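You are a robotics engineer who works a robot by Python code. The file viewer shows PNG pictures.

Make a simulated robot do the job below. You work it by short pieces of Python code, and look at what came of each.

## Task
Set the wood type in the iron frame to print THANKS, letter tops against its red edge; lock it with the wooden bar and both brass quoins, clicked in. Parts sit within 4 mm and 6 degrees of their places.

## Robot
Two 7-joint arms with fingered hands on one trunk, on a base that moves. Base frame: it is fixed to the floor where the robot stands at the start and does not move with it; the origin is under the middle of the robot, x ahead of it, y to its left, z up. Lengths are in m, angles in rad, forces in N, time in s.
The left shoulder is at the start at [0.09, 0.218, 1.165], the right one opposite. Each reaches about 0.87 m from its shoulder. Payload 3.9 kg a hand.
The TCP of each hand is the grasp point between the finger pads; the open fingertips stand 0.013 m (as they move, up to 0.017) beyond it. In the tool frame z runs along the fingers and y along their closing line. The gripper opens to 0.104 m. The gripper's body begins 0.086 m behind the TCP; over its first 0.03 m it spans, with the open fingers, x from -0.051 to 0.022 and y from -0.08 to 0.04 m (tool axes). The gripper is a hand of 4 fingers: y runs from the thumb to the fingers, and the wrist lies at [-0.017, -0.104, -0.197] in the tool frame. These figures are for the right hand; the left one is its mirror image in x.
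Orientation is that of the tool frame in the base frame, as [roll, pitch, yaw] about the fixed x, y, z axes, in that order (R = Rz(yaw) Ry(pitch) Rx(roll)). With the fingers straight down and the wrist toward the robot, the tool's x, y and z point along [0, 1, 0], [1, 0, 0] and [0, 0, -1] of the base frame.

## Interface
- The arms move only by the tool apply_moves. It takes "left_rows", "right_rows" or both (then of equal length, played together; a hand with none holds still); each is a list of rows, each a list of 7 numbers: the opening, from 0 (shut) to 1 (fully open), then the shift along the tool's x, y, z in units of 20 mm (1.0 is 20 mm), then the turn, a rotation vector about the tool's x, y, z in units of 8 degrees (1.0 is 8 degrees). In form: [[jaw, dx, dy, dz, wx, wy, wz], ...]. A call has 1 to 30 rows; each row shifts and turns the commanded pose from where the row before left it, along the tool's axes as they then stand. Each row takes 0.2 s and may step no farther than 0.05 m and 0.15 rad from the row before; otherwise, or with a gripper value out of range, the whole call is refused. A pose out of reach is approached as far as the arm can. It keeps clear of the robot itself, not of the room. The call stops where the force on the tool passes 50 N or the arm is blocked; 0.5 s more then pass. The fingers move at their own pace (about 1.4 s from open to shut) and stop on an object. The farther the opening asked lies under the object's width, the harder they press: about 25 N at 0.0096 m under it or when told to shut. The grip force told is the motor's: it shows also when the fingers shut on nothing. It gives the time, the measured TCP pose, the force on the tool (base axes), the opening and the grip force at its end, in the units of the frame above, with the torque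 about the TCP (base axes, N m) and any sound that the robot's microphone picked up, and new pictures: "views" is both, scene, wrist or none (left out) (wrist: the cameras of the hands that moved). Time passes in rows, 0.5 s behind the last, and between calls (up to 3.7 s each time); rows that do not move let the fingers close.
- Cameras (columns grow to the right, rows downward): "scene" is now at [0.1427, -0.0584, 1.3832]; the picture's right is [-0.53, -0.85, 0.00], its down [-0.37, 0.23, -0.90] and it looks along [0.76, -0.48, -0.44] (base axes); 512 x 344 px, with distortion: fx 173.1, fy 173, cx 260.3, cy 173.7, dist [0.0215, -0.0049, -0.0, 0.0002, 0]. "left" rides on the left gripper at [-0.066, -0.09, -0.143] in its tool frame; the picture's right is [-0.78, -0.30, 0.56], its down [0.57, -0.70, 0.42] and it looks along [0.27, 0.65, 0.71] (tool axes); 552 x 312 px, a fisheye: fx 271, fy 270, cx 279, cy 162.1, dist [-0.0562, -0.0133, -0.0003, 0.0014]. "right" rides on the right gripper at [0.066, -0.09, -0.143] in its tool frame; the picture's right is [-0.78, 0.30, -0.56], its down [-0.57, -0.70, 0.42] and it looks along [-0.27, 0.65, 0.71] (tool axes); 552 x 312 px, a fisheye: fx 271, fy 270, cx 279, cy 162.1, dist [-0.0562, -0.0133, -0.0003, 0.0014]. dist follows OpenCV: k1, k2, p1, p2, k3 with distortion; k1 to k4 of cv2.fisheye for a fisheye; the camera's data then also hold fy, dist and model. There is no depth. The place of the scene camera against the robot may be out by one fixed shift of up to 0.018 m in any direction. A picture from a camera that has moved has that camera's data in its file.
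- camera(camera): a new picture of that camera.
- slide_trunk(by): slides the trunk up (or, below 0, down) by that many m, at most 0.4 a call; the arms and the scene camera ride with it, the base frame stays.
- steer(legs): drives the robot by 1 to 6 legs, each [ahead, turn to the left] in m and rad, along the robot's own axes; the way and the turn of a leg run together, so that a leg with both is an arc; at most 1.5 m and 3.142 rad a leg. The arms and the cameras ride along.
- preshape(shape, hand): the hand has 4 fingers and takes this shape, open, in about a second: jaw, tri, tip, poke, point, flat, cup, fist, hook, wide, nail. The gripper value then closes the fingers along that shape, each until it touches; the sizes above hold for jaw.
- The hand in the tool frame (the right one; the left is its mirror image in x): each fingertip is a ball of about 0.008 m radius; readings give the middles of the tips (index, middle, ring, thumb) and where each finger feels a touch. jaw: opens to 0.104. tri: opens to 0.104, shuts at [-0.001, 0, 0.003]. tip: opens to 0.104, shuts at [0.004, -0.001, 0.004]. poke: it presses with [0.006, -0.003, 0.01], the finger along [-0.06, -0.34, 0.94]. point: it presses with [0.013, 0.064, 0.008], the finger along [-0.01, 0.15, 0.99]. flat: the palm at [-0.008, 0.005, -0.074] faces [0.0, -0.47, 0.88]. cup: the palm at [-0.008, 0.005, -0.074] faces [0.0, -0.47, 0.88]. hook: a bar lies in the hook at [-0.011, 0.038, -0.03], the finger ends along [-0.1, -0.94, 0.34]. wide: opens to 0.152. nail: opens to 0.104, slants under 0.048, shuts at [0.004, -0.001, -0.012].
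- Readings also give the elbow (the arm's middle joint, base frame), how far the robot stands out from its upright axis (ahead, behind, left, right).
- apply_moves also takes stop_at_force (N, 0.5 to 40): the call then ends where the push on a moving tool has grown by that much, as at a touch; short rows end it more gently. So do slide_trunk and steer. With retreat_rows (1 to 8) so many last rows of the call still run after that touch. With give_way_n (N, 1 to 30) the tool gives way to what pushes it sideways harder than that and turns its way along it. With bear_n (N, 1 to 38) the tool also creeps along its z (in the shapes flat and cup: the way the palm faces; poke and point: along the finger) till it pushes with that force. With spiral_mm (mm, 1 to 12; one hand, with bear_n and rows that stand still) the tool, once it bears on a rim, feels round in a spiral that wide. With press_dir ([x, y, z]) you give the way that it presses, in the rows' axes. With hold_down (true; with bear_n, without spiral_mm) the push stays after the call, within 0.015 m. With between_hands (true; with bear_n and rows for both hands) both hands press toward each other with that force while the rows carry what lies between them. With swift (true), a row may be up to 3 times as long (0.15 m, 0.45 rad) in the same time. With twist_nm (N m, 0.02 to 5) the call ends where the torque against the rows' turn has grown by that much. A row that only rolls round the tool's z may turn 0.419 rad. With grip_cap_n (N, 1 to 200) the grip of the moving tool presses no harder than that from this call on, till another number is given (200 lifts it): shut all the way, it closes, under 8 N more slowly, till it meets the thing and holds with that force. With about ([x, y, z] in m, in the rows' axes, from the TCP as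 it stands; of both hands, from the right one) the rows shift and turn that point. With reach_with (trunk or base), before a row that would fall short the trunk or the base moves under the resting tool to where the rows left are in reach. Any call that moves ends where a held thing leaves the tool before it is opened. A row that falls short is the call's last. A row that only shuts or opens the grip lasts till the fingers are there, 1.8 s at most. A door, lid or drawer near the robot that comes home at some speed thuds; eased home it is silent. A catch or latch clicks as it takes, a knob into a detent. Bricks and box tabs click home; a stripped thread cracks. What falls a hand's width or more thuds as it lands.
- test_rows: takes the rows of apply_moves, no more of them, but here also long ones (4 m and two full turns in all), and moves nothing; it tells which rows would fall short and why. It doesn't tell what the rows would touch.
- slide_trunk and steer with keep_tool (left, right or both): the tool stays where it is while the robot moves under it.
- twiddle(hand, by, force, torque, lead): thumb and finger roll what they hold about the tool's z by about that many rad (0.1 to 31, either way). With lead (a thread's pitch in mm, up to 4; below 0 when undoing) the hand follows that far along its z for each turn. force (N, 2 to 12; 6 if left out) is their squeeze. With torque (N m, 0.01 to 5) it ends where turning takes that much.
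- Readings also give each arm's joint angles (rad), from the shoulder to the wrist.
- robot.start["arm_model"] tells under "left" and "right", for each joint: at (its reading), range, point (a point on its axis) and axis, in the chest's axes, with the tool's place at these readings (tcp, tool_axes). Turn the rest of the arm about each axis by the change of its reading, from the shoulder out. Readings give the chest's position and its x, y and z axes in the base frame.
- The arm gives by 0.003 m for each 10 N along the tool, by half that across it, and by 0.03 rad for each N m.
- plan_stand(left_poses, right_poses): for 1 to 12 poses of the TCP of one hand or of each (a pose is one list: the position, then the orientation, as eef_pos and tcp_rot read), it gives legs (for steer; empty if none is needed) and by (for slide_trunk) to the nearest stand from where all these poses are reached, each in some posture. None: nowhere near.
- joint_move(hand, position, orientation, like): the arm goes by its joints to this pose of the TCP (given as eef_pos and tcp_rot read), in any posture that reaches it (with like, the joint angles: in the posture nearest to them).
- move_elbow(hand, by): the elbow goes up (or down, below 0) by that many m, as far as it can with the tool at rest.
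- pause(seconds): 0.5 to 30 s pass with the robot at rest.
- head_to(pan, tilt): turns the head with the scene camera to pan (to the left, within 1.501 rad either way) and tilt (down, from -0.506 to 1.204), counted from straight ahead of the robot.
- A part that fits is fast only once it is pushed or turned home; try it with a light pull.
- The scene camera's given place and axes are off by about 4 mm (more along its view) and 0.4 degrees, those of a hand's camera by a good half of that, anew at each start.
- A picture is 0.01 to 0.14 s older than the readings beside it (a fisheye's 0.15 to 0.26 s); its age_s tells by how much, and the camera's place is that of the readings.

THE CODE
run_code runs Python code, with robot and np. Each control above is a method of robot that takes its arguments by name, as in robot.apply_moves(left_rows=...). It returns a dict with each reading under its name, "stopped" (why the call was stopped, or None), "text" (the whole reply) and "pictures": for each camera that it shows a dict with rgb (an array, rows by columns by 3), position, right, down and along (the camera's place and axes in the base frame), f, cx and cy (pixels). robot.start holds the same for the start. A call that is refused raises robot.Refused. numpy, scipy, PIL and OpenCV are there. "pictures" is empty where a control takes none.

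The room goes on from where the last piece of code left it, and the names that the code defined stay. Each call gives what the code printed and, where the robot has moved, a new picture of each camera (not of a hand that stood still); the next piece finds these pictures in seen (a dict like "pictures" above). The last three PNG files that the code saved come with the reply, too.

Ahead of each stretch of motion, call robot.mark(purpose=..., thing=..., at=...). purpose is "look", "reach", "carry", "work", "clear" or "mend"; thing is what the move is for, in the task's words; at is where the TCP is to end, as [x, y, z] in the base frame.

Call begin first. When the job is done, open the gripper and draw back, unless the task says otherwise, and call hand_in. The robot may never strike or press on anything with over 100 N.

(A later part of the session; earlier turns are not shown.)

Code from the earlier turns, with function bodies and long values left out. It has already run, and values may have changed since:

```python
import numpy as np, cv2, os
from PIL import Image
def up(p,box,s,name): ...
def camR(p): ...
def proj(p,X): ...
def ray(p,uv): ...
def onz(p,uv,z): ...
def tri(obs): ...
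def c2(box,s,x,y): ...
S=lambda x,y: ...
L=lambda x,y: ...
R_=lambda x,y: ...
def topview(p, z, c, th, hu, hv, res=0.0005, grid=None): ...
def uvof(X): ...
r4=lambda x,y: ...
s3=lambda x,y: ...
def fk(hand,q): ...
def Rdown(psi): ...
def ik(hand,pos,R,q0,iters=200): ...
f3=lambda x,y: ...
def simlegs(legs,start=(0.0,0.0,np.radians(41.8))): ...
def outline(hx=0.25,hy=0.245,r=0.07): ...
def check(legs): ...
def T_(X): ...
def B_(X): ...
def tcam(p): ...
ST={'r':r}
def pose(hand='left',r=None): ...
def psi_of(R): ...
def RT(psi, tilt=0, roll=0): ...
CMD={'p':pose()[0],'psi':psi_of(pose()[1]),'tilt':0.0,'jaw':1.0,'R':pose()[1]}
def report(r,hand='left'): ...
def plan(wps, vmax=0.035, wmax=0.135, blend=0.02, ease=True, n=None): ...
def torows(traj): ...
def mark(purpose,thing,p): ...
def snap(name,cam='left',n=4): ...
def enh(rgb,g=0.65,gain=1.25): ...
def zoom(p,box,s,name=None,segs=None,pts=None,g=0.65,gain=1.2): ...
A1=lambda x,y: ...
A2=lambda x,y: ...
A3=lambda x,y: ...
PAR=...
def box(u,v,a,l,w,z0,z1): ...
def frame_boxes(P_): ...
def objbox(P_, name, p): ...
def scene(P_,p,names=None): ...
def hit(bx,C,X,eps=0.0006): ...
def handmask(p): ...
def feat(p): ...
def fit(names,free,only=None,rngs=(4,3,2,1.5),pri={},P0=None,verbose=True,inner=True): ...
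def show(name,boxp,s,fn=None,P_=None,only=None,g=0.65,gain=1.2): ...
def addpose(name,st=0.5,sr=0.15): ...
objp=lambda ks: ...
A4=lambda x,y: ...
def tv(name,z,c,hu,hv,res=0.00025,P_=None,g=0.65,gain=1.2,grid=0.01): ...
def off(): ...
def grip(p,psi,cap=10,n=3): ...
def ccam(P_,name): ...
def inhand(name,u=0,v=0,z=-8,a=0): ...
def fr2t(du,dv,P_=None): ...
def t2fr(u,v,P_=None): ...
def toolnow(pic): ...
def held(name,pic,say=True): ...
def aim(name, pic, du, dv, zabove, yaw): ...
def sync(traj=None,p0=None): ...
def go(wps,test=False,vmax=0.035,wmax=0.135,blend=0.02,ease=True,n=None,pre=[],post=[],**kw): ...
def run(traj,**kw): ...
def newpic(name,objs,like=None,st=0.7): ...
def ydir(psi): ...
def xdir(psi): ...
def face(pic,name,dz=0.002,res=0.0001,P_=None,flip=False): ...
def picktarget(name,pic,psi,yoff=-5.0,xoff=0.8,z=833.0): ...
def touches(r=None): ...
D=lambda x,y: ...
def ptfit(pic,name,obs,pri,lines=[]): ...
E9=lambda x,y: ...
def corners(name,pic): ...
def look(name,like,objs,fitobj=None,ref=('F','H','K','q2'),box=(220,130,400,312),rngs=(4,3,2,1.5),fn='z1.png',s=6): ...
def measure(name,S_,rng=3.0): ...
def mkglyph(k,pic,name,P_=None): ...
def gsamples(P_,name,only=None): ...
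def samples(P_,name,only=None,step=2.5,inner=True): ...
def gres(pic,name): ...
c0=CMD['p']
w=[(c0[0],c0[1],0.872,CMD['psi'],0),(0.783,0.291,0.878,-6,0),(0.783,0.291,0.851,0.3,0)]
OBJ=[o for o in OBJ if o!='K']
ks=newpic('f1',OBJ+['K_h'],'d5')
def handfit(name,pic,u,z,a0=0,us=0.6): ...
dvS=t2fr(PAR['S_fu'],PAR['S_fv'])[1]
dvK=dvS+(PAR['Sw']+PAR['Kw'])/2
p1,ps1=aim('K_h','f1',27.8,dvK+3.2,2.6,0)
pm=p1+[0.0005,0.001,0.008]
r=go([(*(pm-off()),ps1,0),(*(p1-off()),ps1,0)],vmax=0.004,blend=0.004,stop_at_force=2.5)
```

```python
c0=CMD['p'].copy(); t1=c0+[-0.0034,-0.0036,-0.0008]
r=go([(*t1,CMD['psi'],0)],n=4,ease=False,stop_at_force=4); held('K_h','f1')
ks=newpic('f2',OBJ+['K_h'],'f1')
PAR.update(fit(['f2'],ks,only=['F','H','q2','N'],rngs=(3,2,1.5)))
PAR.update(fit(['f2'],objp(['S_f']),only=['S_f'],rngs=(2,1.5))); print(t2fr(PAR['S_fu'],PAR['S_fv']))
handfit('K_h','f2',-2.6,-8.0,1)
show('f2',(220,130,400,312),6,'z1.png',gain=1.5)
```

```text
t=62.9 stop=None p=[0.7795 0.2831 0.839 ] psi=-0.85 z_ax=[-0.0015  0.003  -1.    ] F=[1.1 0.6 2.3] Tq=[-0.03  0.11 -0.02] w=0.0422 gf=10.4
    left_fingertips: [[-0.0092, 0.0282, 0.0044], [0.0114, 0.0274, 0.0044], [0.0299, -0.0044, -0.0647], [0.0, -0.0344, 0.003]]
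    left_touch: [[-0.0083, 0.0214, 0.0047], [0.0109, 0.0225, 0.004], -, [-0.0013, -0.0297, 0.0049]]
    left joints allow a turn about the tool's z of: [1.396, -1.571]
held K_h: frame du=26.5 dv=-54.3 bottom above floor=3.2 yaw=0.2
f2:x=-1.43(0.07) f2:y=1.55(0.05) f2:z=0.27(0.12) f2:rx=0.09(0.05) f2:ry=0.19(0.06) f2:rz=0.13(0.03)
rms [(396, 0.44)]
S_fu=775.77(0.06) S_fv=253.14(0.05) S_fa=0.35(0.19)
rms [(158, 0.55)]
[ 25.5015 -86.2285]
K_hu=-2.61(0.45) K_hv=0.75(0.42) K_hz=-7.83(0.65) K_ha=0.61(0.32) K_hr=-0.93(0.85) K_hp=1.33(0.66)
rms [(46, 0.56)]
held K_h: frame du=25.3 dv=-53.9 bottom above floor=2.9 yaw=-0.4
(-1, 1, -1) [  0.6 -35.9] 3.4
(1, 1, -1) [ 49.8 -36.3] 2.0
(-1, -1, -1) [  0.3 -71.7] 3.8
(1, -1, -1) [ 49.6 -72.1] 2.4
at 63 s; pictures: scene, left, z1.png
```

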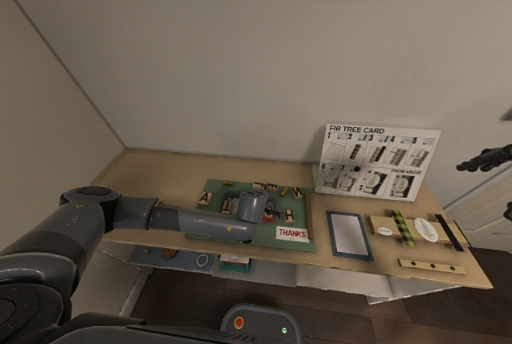

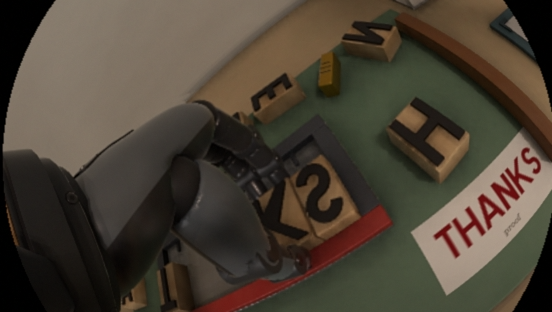

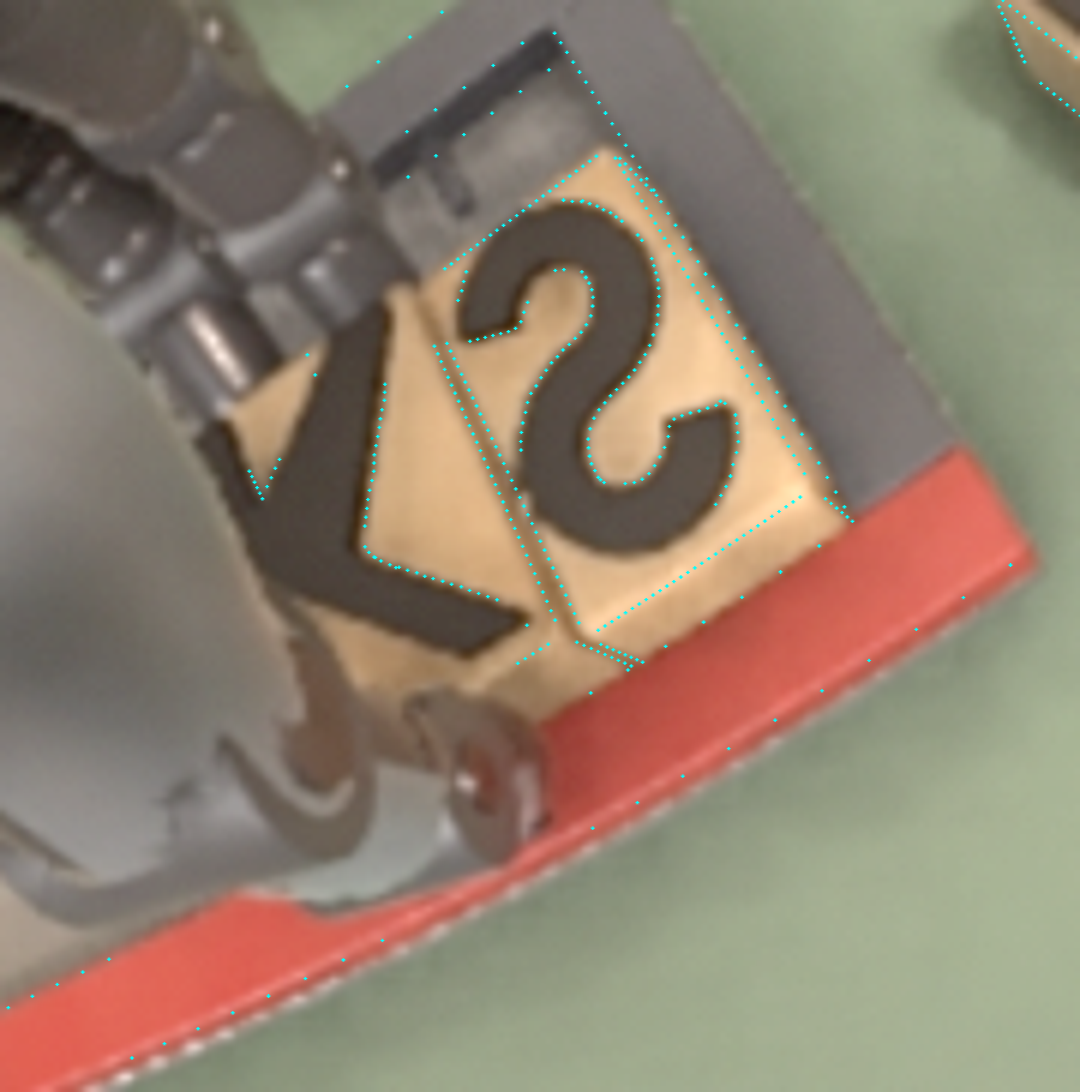

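```python
c0=CMD['p'].copy(); t1=c0+[0.0002,-0.0008,0.0009]
r=run([[*t1,CMD['psi'],0,0],[*t1,CMD['psi'],0,0]]); held('K_h','f2')
mark('clear','wood type K',c0+[0,0,0.03])
r=run([[*t1,CMD['psi'],0.62,0]])
u_,v_=fr2t(25.3,-54.2); PAR.update(K_fu=u_,K_fv=v_,K_fa=0.3); OBJ=OBJ+['K_f']
look('f3','f2',OBJ,['K_f','S_f'],ref=('F','H','q2','N'),rngs=(3,2,1.5))
print([PAR['N'+k] for k in 'uva'])
```

```text
t=63.4 stop=None p=[0.7793 0.2828 0.8392] psi=-0.85 z_ax=[-0.0005  0.003  -1.    ] F=[2.4 1.5 0.2] Tq=[ 0.01 -0.01  0.01] w=0.0422 gf=9.8
    left_fingertips: [[-0.0092, 0.0282, 0.005], [0.0114, 0.0274, 0.0044], [0.0299, -0.0044, -0.0647], [0.0, -0.0344, 0.003]]
    left_touch: [[-0.0082, 0.0221, 0.0036], [0.0117, 0.0217, 0.0042], -, [-0.0006, -0.0291, 0.0047]]
    left joints allow a turn about the tool's z of: [1.396, -1.571]
held K_h: frame du=25.1 dv=-54.2 bottom above floor=3.1 yaw=-0.4
t=64.8 stop=None p=[0.7779 0.2817 0.8383] psi=-0.96 z_ax=[-0.0006  0.001  -1.    ] F=[-0.3 -0.7 -1.2] Tq=[ 0.01 -0.02 -0.02] w=0.0646 gf=0.1
    left_mean force: [1.22, 0.19, 0.71]
    left_fingertips: [[-0.0105, 0.0404, 0.0049], [0.0111, 0.0402, 0.0036], [0.0298, -0.0062, -0.0548], [-0.0003, -0.0403, 0.0035]]
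    left joints allow a turn about the tool's z of: [1.396, -1.571]
f3:x=-0.69(0.07) f3:y=-0.63(0.05) f3:z=0.29(0.13) f3:rx=0.08(0.05) f3:ry=0.16(0.07) f3:rz=0.09(0.03)
rms [(388, 0.45)]
K_fu=775.81(0.11) K_fv=285.34(0.05) K_fa=-0.15(0.26) S_fu=775.75(0.06) S_fv=253.14(0.04) S_fa=0.65(0.17)
rms [(247, 0.57)]
K_f [ 25.73 -54.04] -0.5
S_f [ 25.48 -86.23] 0.3
[np.float64(883.1727160101809), np.float64(141.7694346097729), np.float64(25.15126594559458)]
at 65 s; pictures: scene, left, z1.png
```

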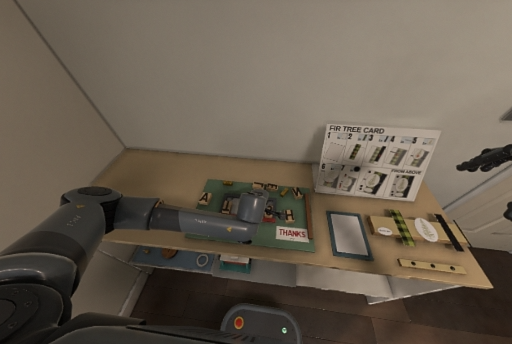

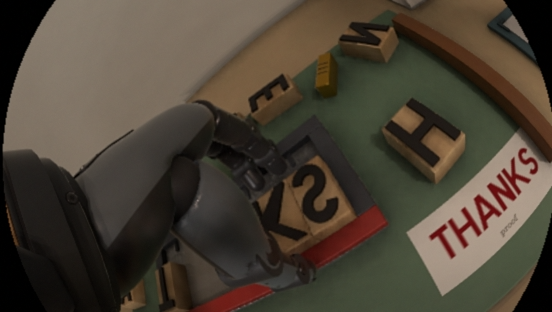

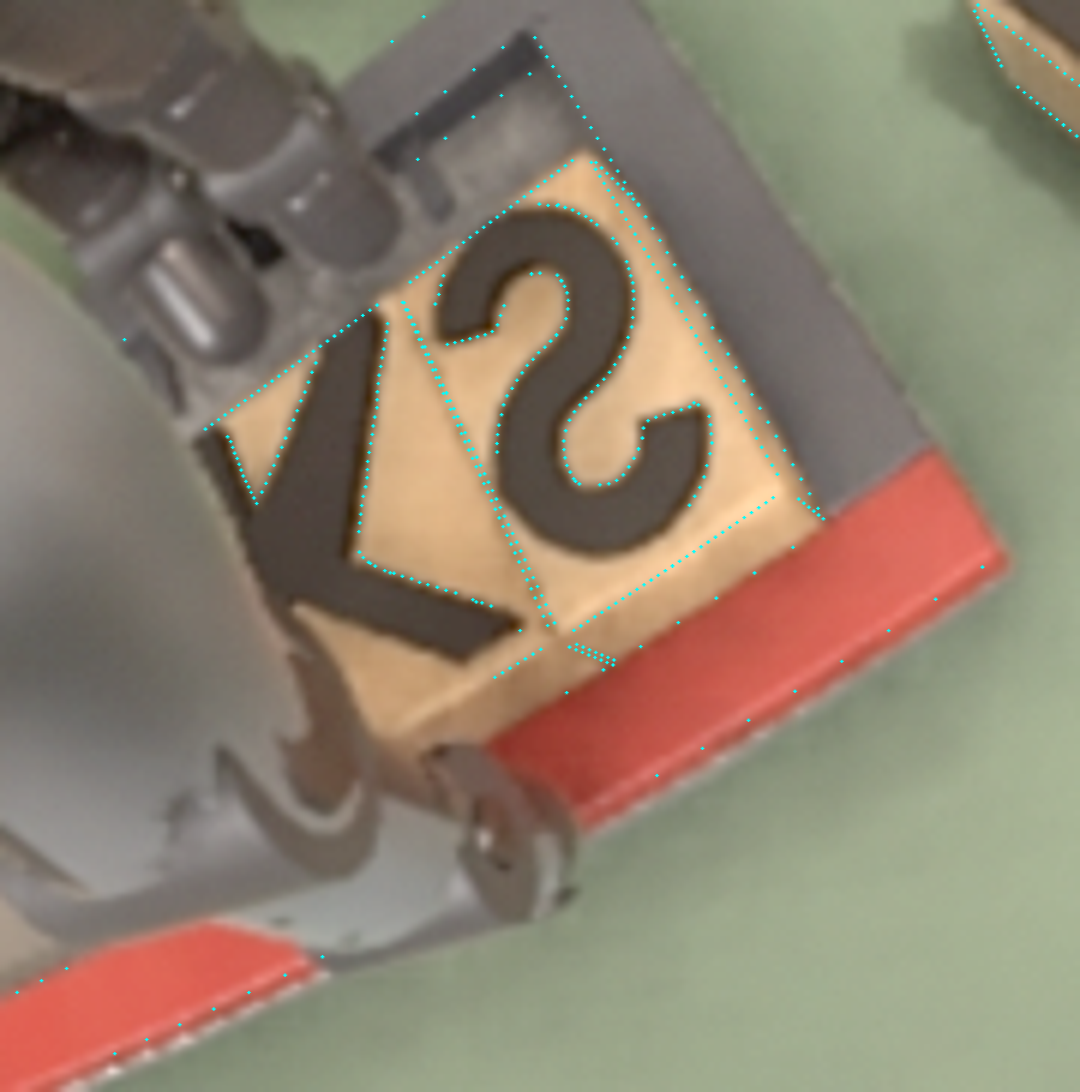

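```python
print(onz(ccam(PAR,'d2'),[(415,24)],0.806))
Nt=np.array([0.8835,0.1415,0.858]); mark('reach','wood type N',(0.883,0.142,0.831))
c0=CMD['p'].copy()
w=[(c0[0],c0[1],0.872,CMD['psi'],0.62),(Nt[0],Nt[1],0.876,23,0.62),(*Nt,25.1,0.62)]
r=go(w,vmax=0.025,wmax=0.145,blend=0.012)
ks=newpic('g1',OBJ); print(off())
PAR.update(fit(['g1'],ks,only=['H','B','N','q2','F'],rngs=(4,3,2,1.5)))
show('g1',(130,60,552,312),4,'z1.png')
```

```text
[[0.9123 0.0556 0.806 ]]
t=67.4 stop=None p=[0.8841 0.1426 0.8576] psi=25.34 z_ax=[ 0.0002  0.0034 -1.    ] F=[-0.4 -0.5  0.4] Tq=[-0.02  0.02  0.01] w=0.0647 gf=0.1
    left_fingertips: [[-0.0105, 0.0404, 0.0049], [0.0111, 0.0402, 0.0036], [0.0302, -0.0078, -0.0539], [-0.0003, -0.0403, 0.0035]]
    left joints allow a turn about the tool's z of: [1.571, -0.524]
[ 0.0006  0.0011 -0.0004]
g1:x=-1.69(0.16) g1:y=1.20(0.16) g1:z=0.12(0.39) g1:rx=0.14(0.13) g1:ry=-0.00(0.14) g1:rz=-0.32(0.07)
rms [(126, 0.56)]
at 67 s; pictures: scene, left, z1.png
```

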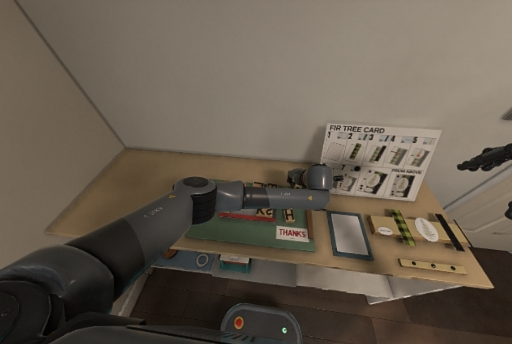

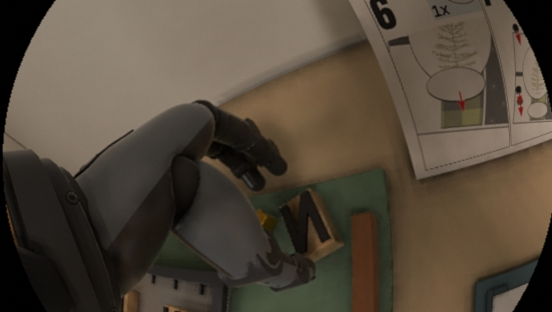

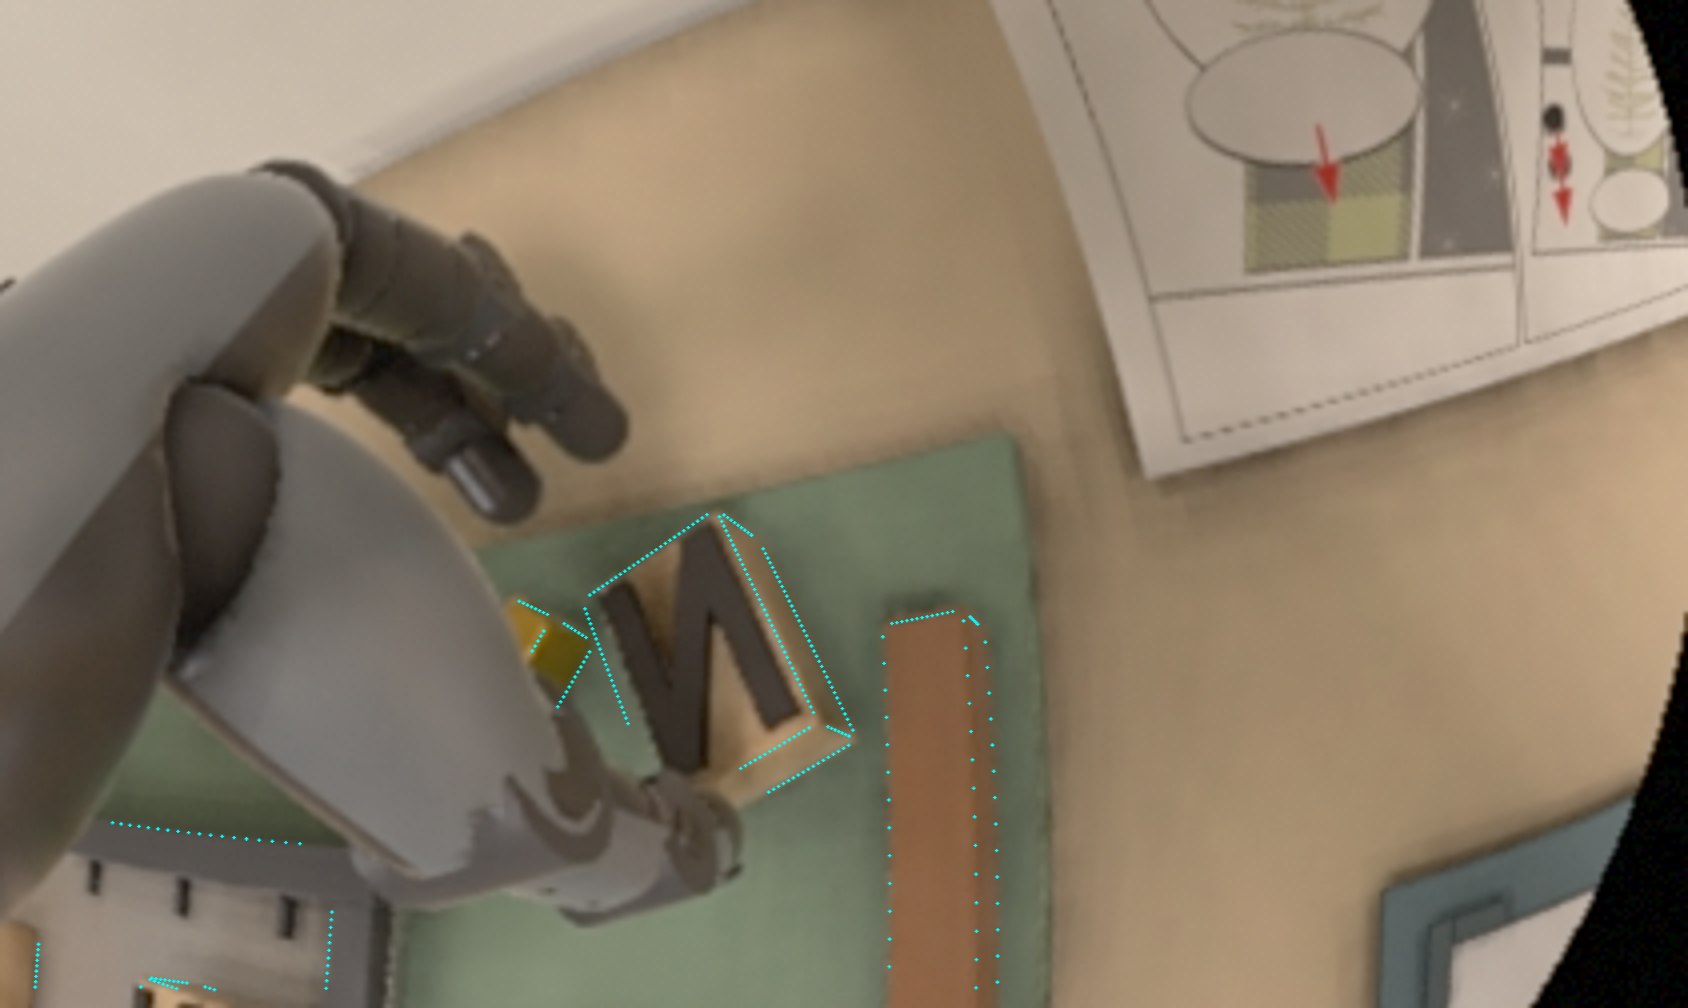

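```python
Q=dict(PAR); Q.update(Nw=32.,Nv=141.)
Q=fit(['g1','d2','f3','c1'],objp(['N'])+['Nw'],only=['N'],P0=Q,rngs=(2,1.5))
Image.fromarray(np.hstack([face('g1','N',0.001,P_=Q),face('f3','N',0.001,P_=Q),face('g1','N',0.0036,P_=Q),face('f3','N',0.0036,P_=Q)])).save('z2.png')
Image.fromarray(np.hstack([show('g1',(260,175,360,275),7,P_=Q,gain=1.5),show('f3',(320,0,420,100),7,P_=Q,gain=1.5)])).save('z1.png')
```

```text
Nu=883.92(0.07) Nv=140.43(0.08) Na=24.58(0.22) Nw=30.94(0.17)
rms [(47, 0.46), (54, 0.4), (36, 0.45), (20, 0.52)]
at 67 s; pictures: z2.png, z1.png
```

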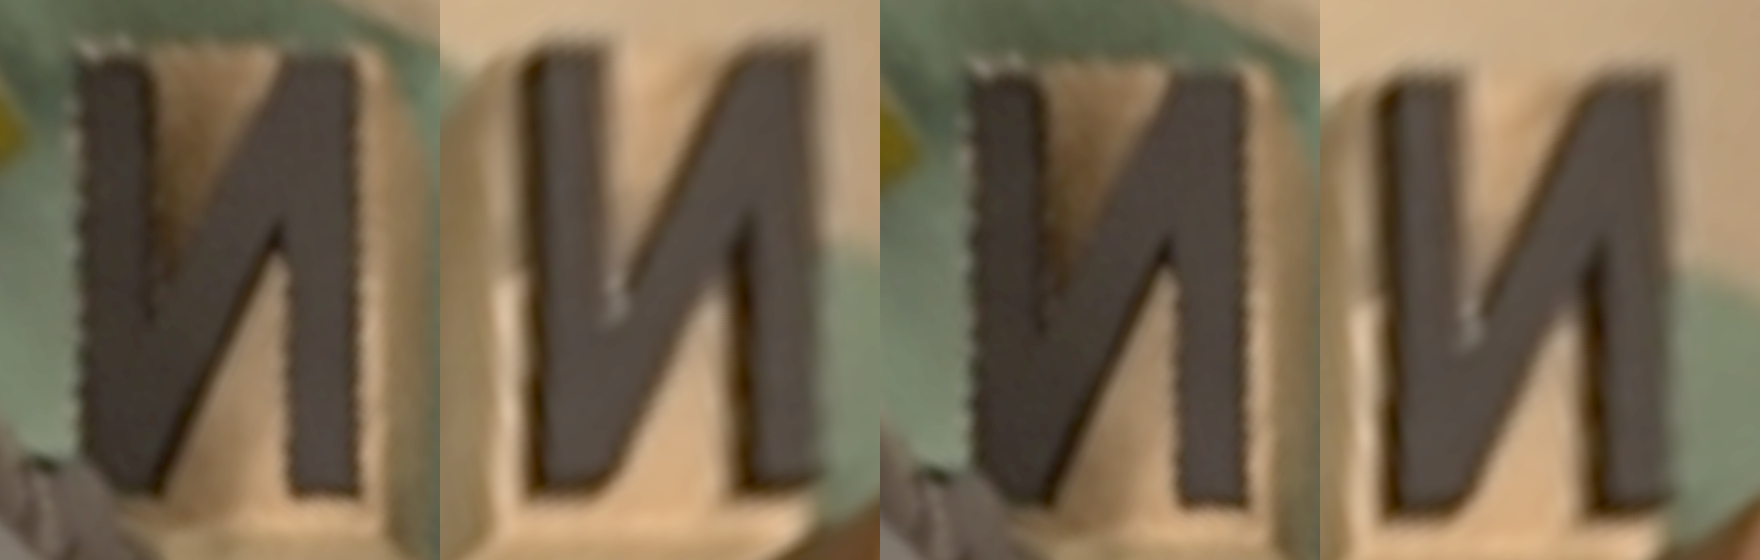

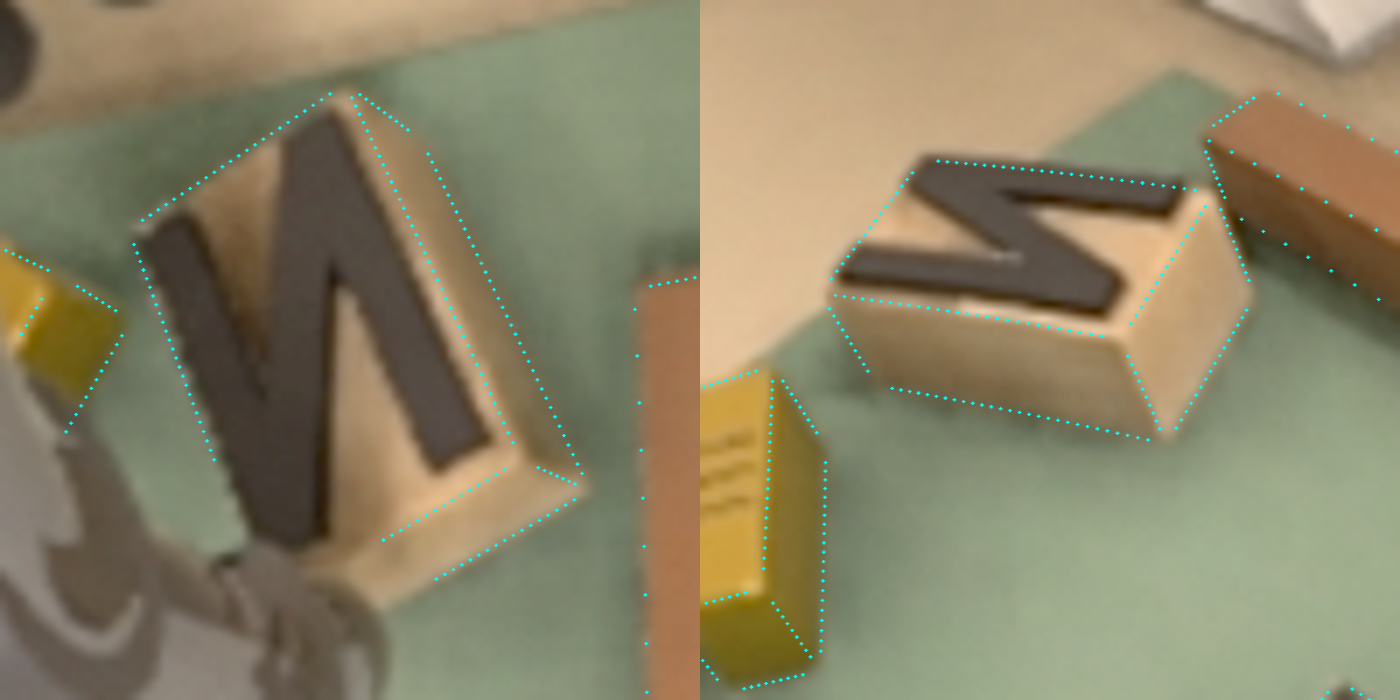

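```python
PAR.update(Q); PAR['Nw']=31.3
PAR.update(fit(['g1'],addpose('g1'),only=['B','N','q2','F'],rngs=(2,1.5)))
print(mkglyph('N','g1','N'))
def grip(cap=10):
    r=robot.apply_moves(left_rows=[[0,0,0,0,0,0,0]]*2,grip_cap_n=cap); CMD['jaw']=0.0
    if r['left_grip_force']<0.7*cap: r=robot.apply_moves(left_rows=[[0,0,0,0,0,0,0]],grip_cap_n=cap)
    report(r); return r
def pick(name,pic,psi,z=831.5,yoff=-1.0,xoff=0.6,cap=10):
    tg=picktarget(name,pic,psi,yoff,xoff,z); print(tg,pose()[0]); tc=tg-off()*0.7; j=CMD['jaw']
    dpsi=(psi_of(pose()[1])-CMD['psi']+180)%360-180
    r=go([(tc[0],tc[1],0.850,psi-dpsi,j),(*tc,psi-dpsi,j)],vmax=0.007,blend=0.005,stop_at_force=3)
    print('error',pose()[0]-tg)
    if not r['stopped']: r=grip(cap)
    return r
r=pick('N','g1',24.6)
ks=newpic('g2',OBJ,'g1'); show('g2',(220,130,400,312),5,'z1.png',gain=1.5)
```

```text
g1:x=-1.57(0.14) g1:y=1.09(0.15) g1:z=0.32(0.33) g1:rx=0.10(0.12) g1:ry=0.04(0.13) g1:rz=-0.32(0.07)
rms [(130, 0.57)]
127
[0.8867 0.1392 0.8312] [0.8841 0.1426 0.8576]
t=69.2 stop=None p=[0.8864 0.1394 0.8315] psi=24.59 z_ax=[-0.0007  0.003  -1.    ] F=[ 0.1 -0.   0. ] Tq=[-0.02 -0.04 -0.02] w=0.0647 gf=0.2
    left_fingertips: [[-0.0105, 0.0404, 0.0049], [0.0111, 0.0402, 0.0036], [0.0302, -0.0078, -0.0539], [-0.0003, -0.0403, 0.0035]]
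    left joints allow a turn about the tool's z of: [1.396, -0.524]
error [-0.0003  0.0002  0.0003]
t=70.7 stop=None p=[0.8864 0.14   0.8318] psi=24.59 z_ax=[ 0.0011  0.0038 -1.    ] F=[ 1.4 -0.7 -0.3] Tq=[-0.01 -0.01  0.01] w=0.0446 gf=10.5
    left_mean force: [-0.22, 0.17, -0.01]
    left_fingertips: [[-0.0098, 0.0301, 0.0039], [0.0103, 0.0299, 0.0043], [0.0307, -0.0066, -0.0571], [-0.0003, -0.0316, 0.002]]
    left_touch: [[-0.0105, 0.0253, 0.0041], [0.0106, 0.0237, 0.0039], -, [-0.0005, -0.025, 0.003]]
    left joints allow a turn about the tool's z of: [1.396, -0.524]
at 71 s; pictures: scene, left, z1.png
```

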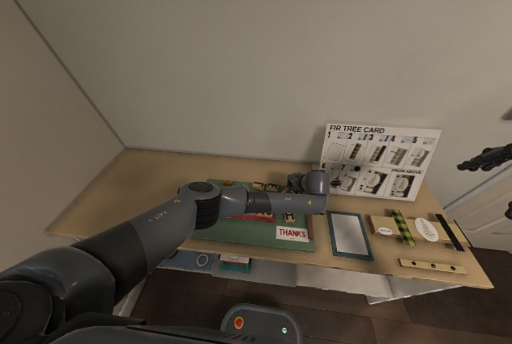

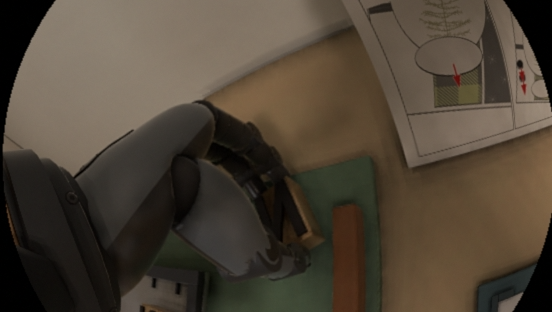

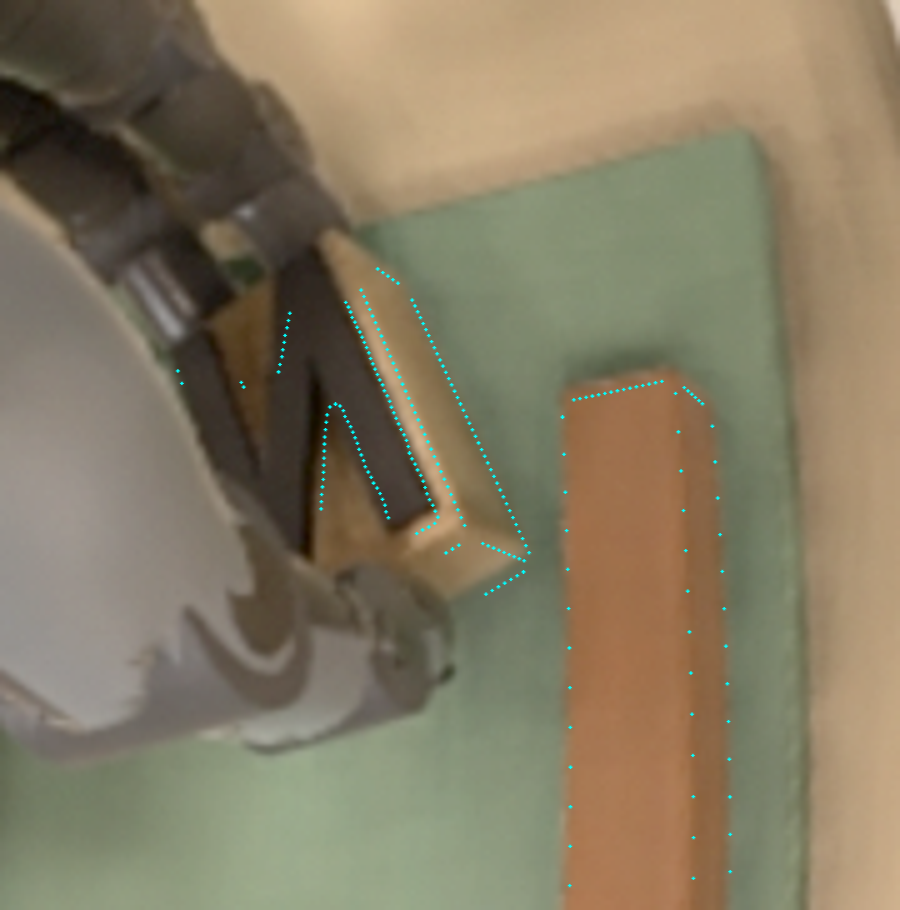

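```python
c0=CMD['p']; mark('carry','wood type N',(0.776,0.319,0.838))
w=[(c0[0],c0[1],0.874,CMD['psi'],0),(0.780,0.324,0.880,1,0),(0.780,0.324,0.851,0.0,0)]
r=go(w,vmax=0.02,wmax=0.14,blend=0.012)
OBJ=[o for o in OBJ if o!='N']
inhand('N_h',-0.3,0.,-8.,0.)
ks=newpic('h1',OBJ+['N_h'],'f1')
PAR.update(fit(['h1'],ks,only=['F','H','S_f','K_f','q2'],rngs=(3,2,1.5)))
def ymid():
    t=ST['r']['left_touch']; f=[x[1] for x in t[:2] if x]; return (np.mean(f)+t[3][1])/2*1e3
handfit('N_h','h1',ymid(),-8.2,0)
show('h1',(220,110,420,312),6,'z1.png',gain=1.5)
```

```text
t=74.3 stop=None p=[0.7806 0.3258 0.8508] psi=0.30 z_ax=[ 0.0036 -0.003  -1.    ] F=[0.9 0.2 0.3] Tq=[ 0.01 -0.01  0.01] w=0.0445 gf=10.0
    left_fingertips: [[-0.0093, 0.0301, 0.0048], [0.0103, 0.0299, 0.0043], [0.0299, -0.0058, -0.0624], [-0.0003, -0.0316, 0.002]]
    left_touch: [[-0.01, 0.0249, 0.0045], [0.0114, 0.0231, 0.0049], -, [0.0001, -0.0259, 0.0026]]
    left joints allow a turn about the tool's z of: [1.222, -1.571]
h1:x=-1.39(0.07) h1:y=-0.62(0.04) h1:z=1.25(0.10) h1:rx=0.14(0.05) h1:ry=0.24(0.06) h1:rz=0.16(0.03)
rms [(664, 0.56)]
N_hu=-0.67(0.25) N_hv=-1.07(0.17) N_hz=-5.05(0.46) N_ha=0.20(0.28) N_hr=1.68(0.29) N_hp=-2.12(0.56)
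rms [(111, 0.55)]
held N_h: frame du=28.7 dv=-15.3 bottom above floor=18.4 yaw=0.3
(-1, 1, -1) [4.3 0.5] 18.0
(1, 1, -1) [53.5  0.8] 19.8
(-1, -1, -1) [  4.5 -30.8] 17.1
(1, -1, -1) [ 53.8 -30.5] 18.9
at 74 s; pictures: scene, left, z1.png
```

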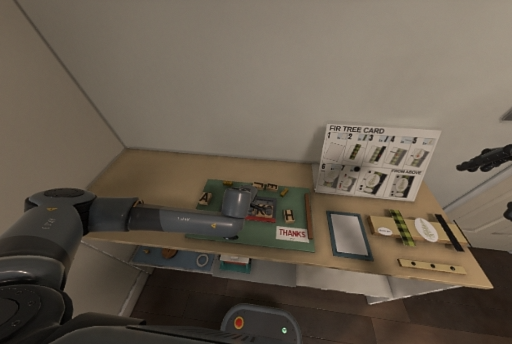

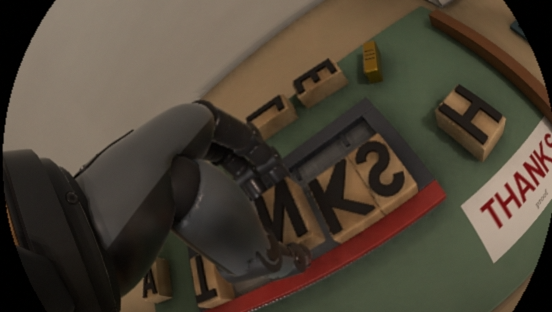

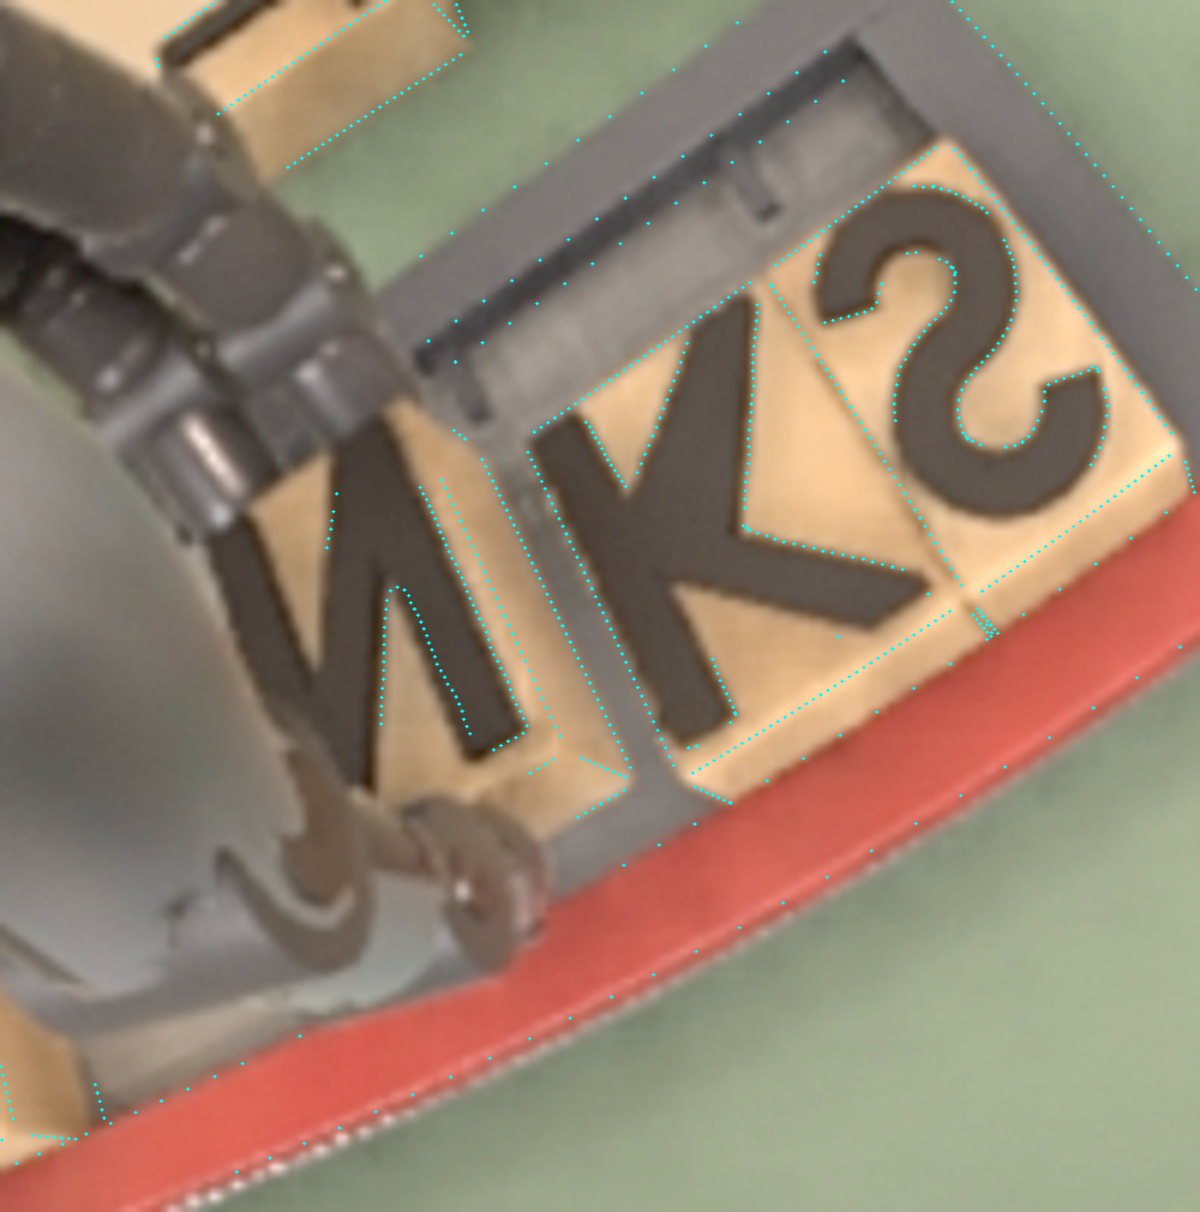

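```python
dvK=t2fr(PAR['K_fu'],PAR['K_fv'])[1]; dvN=dvK+(PAR['Nw']+PAR['Kw'])/2+0.4; print(dvN)
p1,ps1=aim('N_h','h1',28.0,dvN+3.0,2.6,0); p1[2]=0.8385; print(p1,ps1,off())
pm=p1+[0.0003,0.001,0.008]
r=go([(*(pm-off()*0.7),ps1,0),(*(p1-off()*0.7),ps1,0)],vmax=0.004,blend=0.004,stop_at_force=2.5); c,a,zb=held('N_h','h1')
if not r['stopped']:
    f=t2fr(c[0]*1e3,c[1]*1e3); d=np.array([25.2-0.3-f[0],dvN-0.8-f[1],0])/1e3
    r=go([(*(CMD['p']+d),CMD['psi'],0)],n=4,ease=False,stop_at_force=4); held('N_h','h1')
ks=newpic('h2',OBJ+['N_h'],'h1')
PAR.update(fit(['h2'],ks,only=['F','H','q2','S_f'],rngs=(3,2,1.5)))
PAR.update(fit(['h2'],objp(['K_f']),only=['K_f'],rngs=(2,1.5))); print(t2fr(PAR['K_fu'],PAR['K_fv']))
handfit('N_h','h2',ymid(),-7.0,0)
show('h2',(220,110,420,312),6,'z1.png',gain=1.5)
```

```text
-20.074045054275757
[0.7799 0.324  0.8385] -0.3364941493918252 [ 0.0006  0.0018 -0.0002]
t=75.9 stop=None p=[0.7811 0.3245 0.8394] psi=-0.22 z_ax=[ 0.0016 -0.001  -1.    ] F=[ 0.1 -0.4 -0.3] Tq=[-0.01  0.02  0.  ] w=0.044 gf=10.2
    left_fingertips: [[-0.0093, 0.0301, 0.0048], [0.0103, 0.0299, 0.0043], [0.0301, -0.0045, -0.0646], [0.0009, -0.0314, 0.0028]]
    left_touch: [[-0.0097, 0.0239, 0.0042], [0.0109, 0.0245, 0.0039], -, [0.001, -0.0253, 0.0022]]
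    left joints allow a turn about the tool's z of: [1.396, -1.571]
held N_h: frame du=29.1 dv=-16.6 bottom above floor=7.0 yaw=-0.2
t=77.2 stop=None p=[0.7767 0.3198 0.8396] psi=-0.22 z_ax=[ 0.0016 -0.001  -1.    ] F=[ 0.3 -0.4  0. ] Tq=[-0.01  0.01  0.  ] w=0.044 gf=10.2
    left_fingertips: [[-0.0093, 0.0301, 0.0048], [0.0103, 0.0299, 0.0043], [0.0301, -0.0045, -0.0646], [0.0009, -0.0314, 0.0028]]
    left_touch: [[-0.01, 0.024, 0.004], [0.0108, 0.0239, 0.0045], -, [0.0013, -0.0258, 0.003]]
    left joints allow a turn about the tool's z of: [1.396, -1.571]
held N_h: frame du=24.8 dv=-21.3 bottom above floor=7.2 yaw=-0.2
h2:x=-0.70(0.07) h2:y=0.00(0.04) h2:z=0.08(0.10) h2:rx=-0.05(0.04) h2:ry=0.27(0.06) h2:rz=0.10(0.03)
rms [(554, 0.53)]
K_fu=775.77(0.08) K_fv=285.28(0.04) K_fa=0.04(0.16)
rms [(108, 0.55)]
[ 25.682  -54.0921]
N_hu=-0.90(0.50) N_hv=-0.17(0.46) N_hz=-6.05(0.56) N_ha=-1.66(0.48) N_hr=0.67(1.18) N_hp=-5.50(0.92)
rms [(64, 0.43)]
held N_h: frame du=25.2 dv=-19.8 bottom above floor=5.0 yaw=-2.1
(-1, 1, -1) [ 2.1 -3.2] 2.9
(1, 1, -1) [51.2 -5. ] 7.5
(-1, -1, -1) [  1.  -34.5] 2.6
(1, -1, -1) [ 50.1 -36.2] 7.2
at 77 s; pictures: scene, left, z1.png
```

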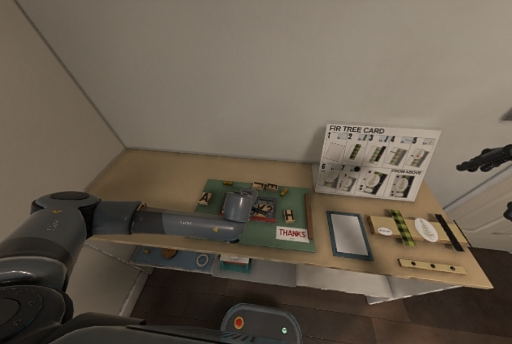

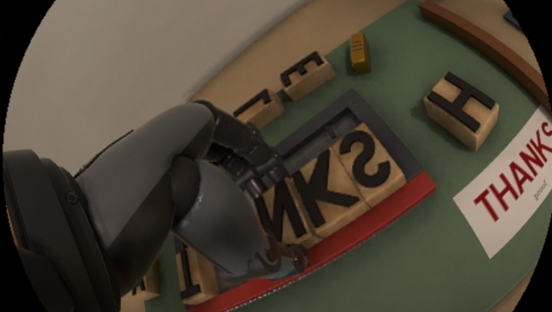

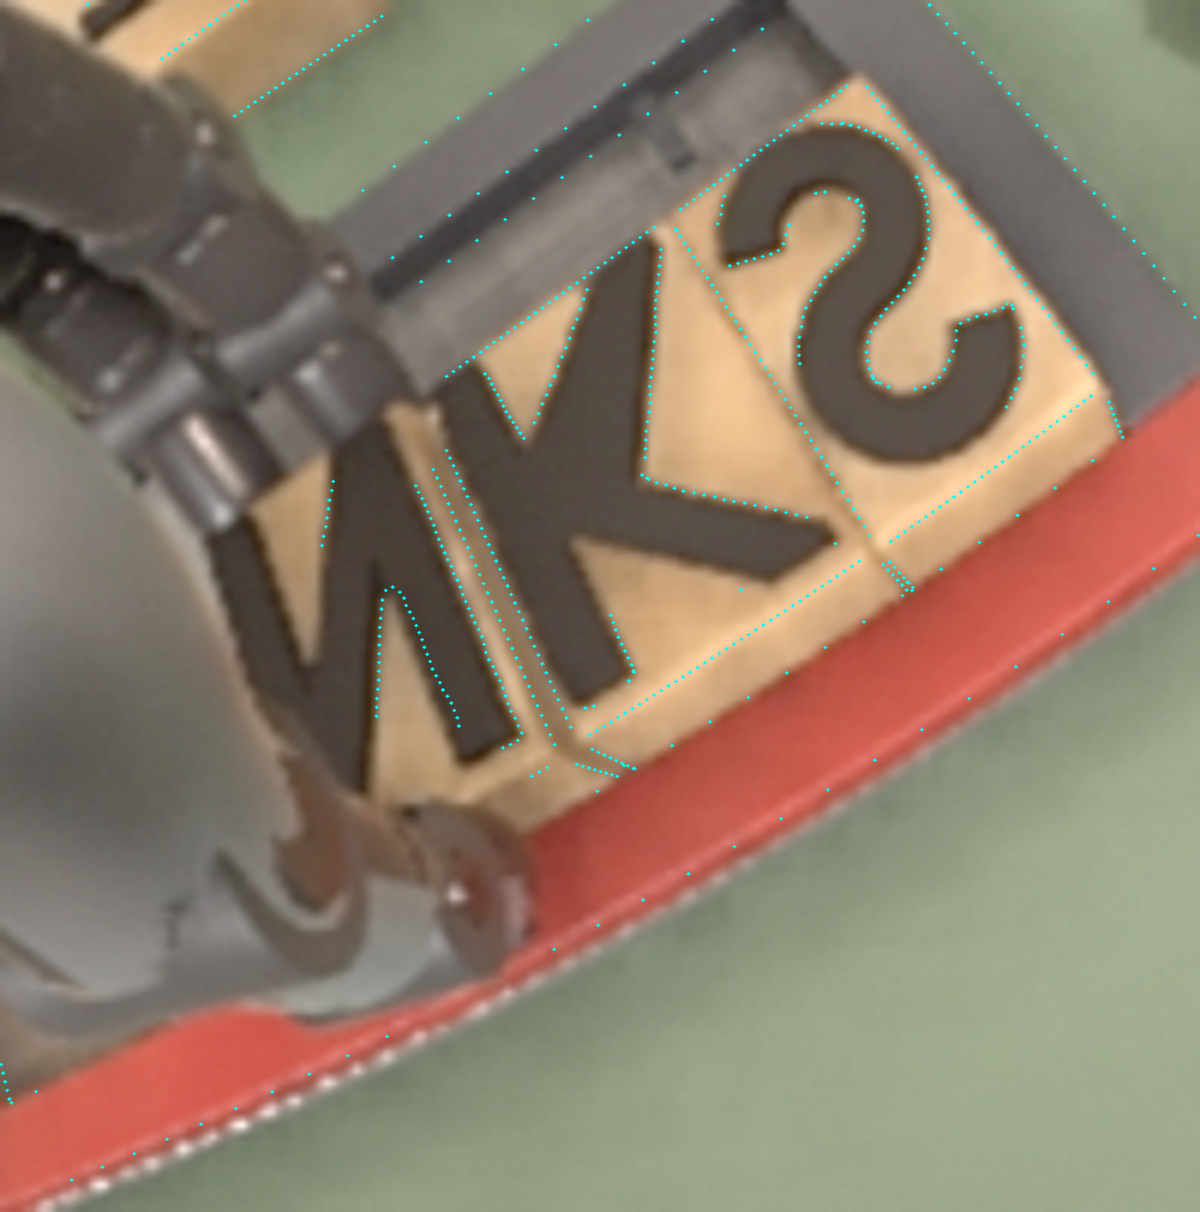

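```python
r=go([(*(CMD['p']+[-0.0009,-0.0014,-0.0010]),CMD['psi']+0.4,0)],n=3,ease=False,stop_at_force=3); held('N_h','h2')
```

```text
t=78.0 stop=None p=[0.7759 0.3193 0.8391] psi=-0.22 z_ax=[ 0.0036 -0.001  -1.    ] F=[2.  0.6 1.4] Tq=[ 0.04 -0.02  0.03] w=0.044 gf=10.1
    left_fingertips: [[-0.0094, 0.03, 0.0046], [0.0103, 0.0299, 0.0043], [0.0301, -0.0045, -0.0646], [0.0003, -0.0326, 0.003]]
    left_touch: [[-0.0104, 0.0248, 0.0044], [0.0113, 0.024, 0.0039], -, [-0.0008, -0.0265, 0.0035]]
    left joints allow a turn about the tool's z of: [1.396, -1.571]
held N_h: frame du=24.4 dv=-20.3 bottom above floor=4.5 yaw=-2.1
at 78 s; pictures: scene
```

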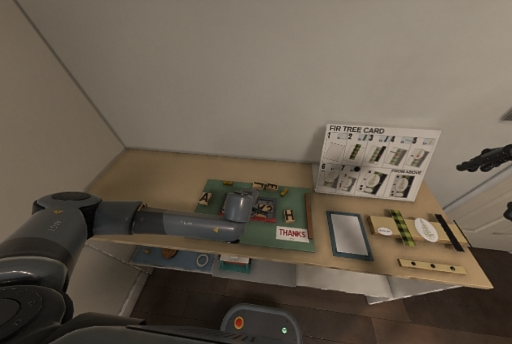

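```python
c0=CMD['p'].copy(); mark('clear','wood type N',c0+[0,0,0.03])
r=run([[*(c0+[0.0004,0,0.0003]),CMD['psi'],0.62,0]])
u_,v_=fr2t(25.5,-20.); PAR.update(N_fu=u_,N_fv=v_,N_fa=0.3); OBJ=OBJ+['N_f']
look('h3','h2',OBJ,['N_f','K_f','S_f','T_f'],ref=('F','H','q2'),rngs=(3,2,1.5),box=(160,110,420,312),s=5)
print([PAR['H'+k] for k in 'uva'])
```

```text
t=79.5 stop=None p=[0.7746 0.3188 0.8389] psi=0.24 z_ax=[ 0.0036 -0.001  -1.    ] F=[0.5 0.2 0.9] Tq=[-0.03  0.   -0.01] w=0.0649 gf=0.0
    left_fingertips: [[-0.0096, 0.0401, 0.0042], [0.0105, 0.0403, 0.0041], [0.0303, -0.0074, -0.0552], [-0.0003, -0.041, 0.0038]]
    left joints allow a turn about the tool's z of: [1.396, -1.571]
h3:x=-1.57(0.08) h3:y=0.12(0.08) h3:z=-1.00(0.11) h3:rx=-0.07(0.05) h3:ry=0.19(0.07) h3:rz=0.01(0.03)
rms [(408, 0.49)]
N_fu=776.68(0.20) N_fv=318.73(0.05) N_fa=0.75(0.22) K_fu=775.70(0.08) K_fv=285.07(0.05) K_fa=-0.09(0.16) S_fu=775.70(0.06) S_fv=253.05(0.05) S_fa=0.94(0.19) T_fu=774.85(0.13) T_fv=422.90(0.08) T_fa=179.10(0.40)
rms [(434, 0.58)]
N_f [ 26.78 -20.64] 0.4
K_f [ 25.61 -54.3 ] -0.4
S_f [ 25.43 -86.32] 0.6
T_f [25.54 83.53] 178.8
[np.float64(767.8735056059664), np.float64(172.88146482055436), np.float64(10.210031746619205)]
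at 79 s; pictures: scene, left, z1.png
```

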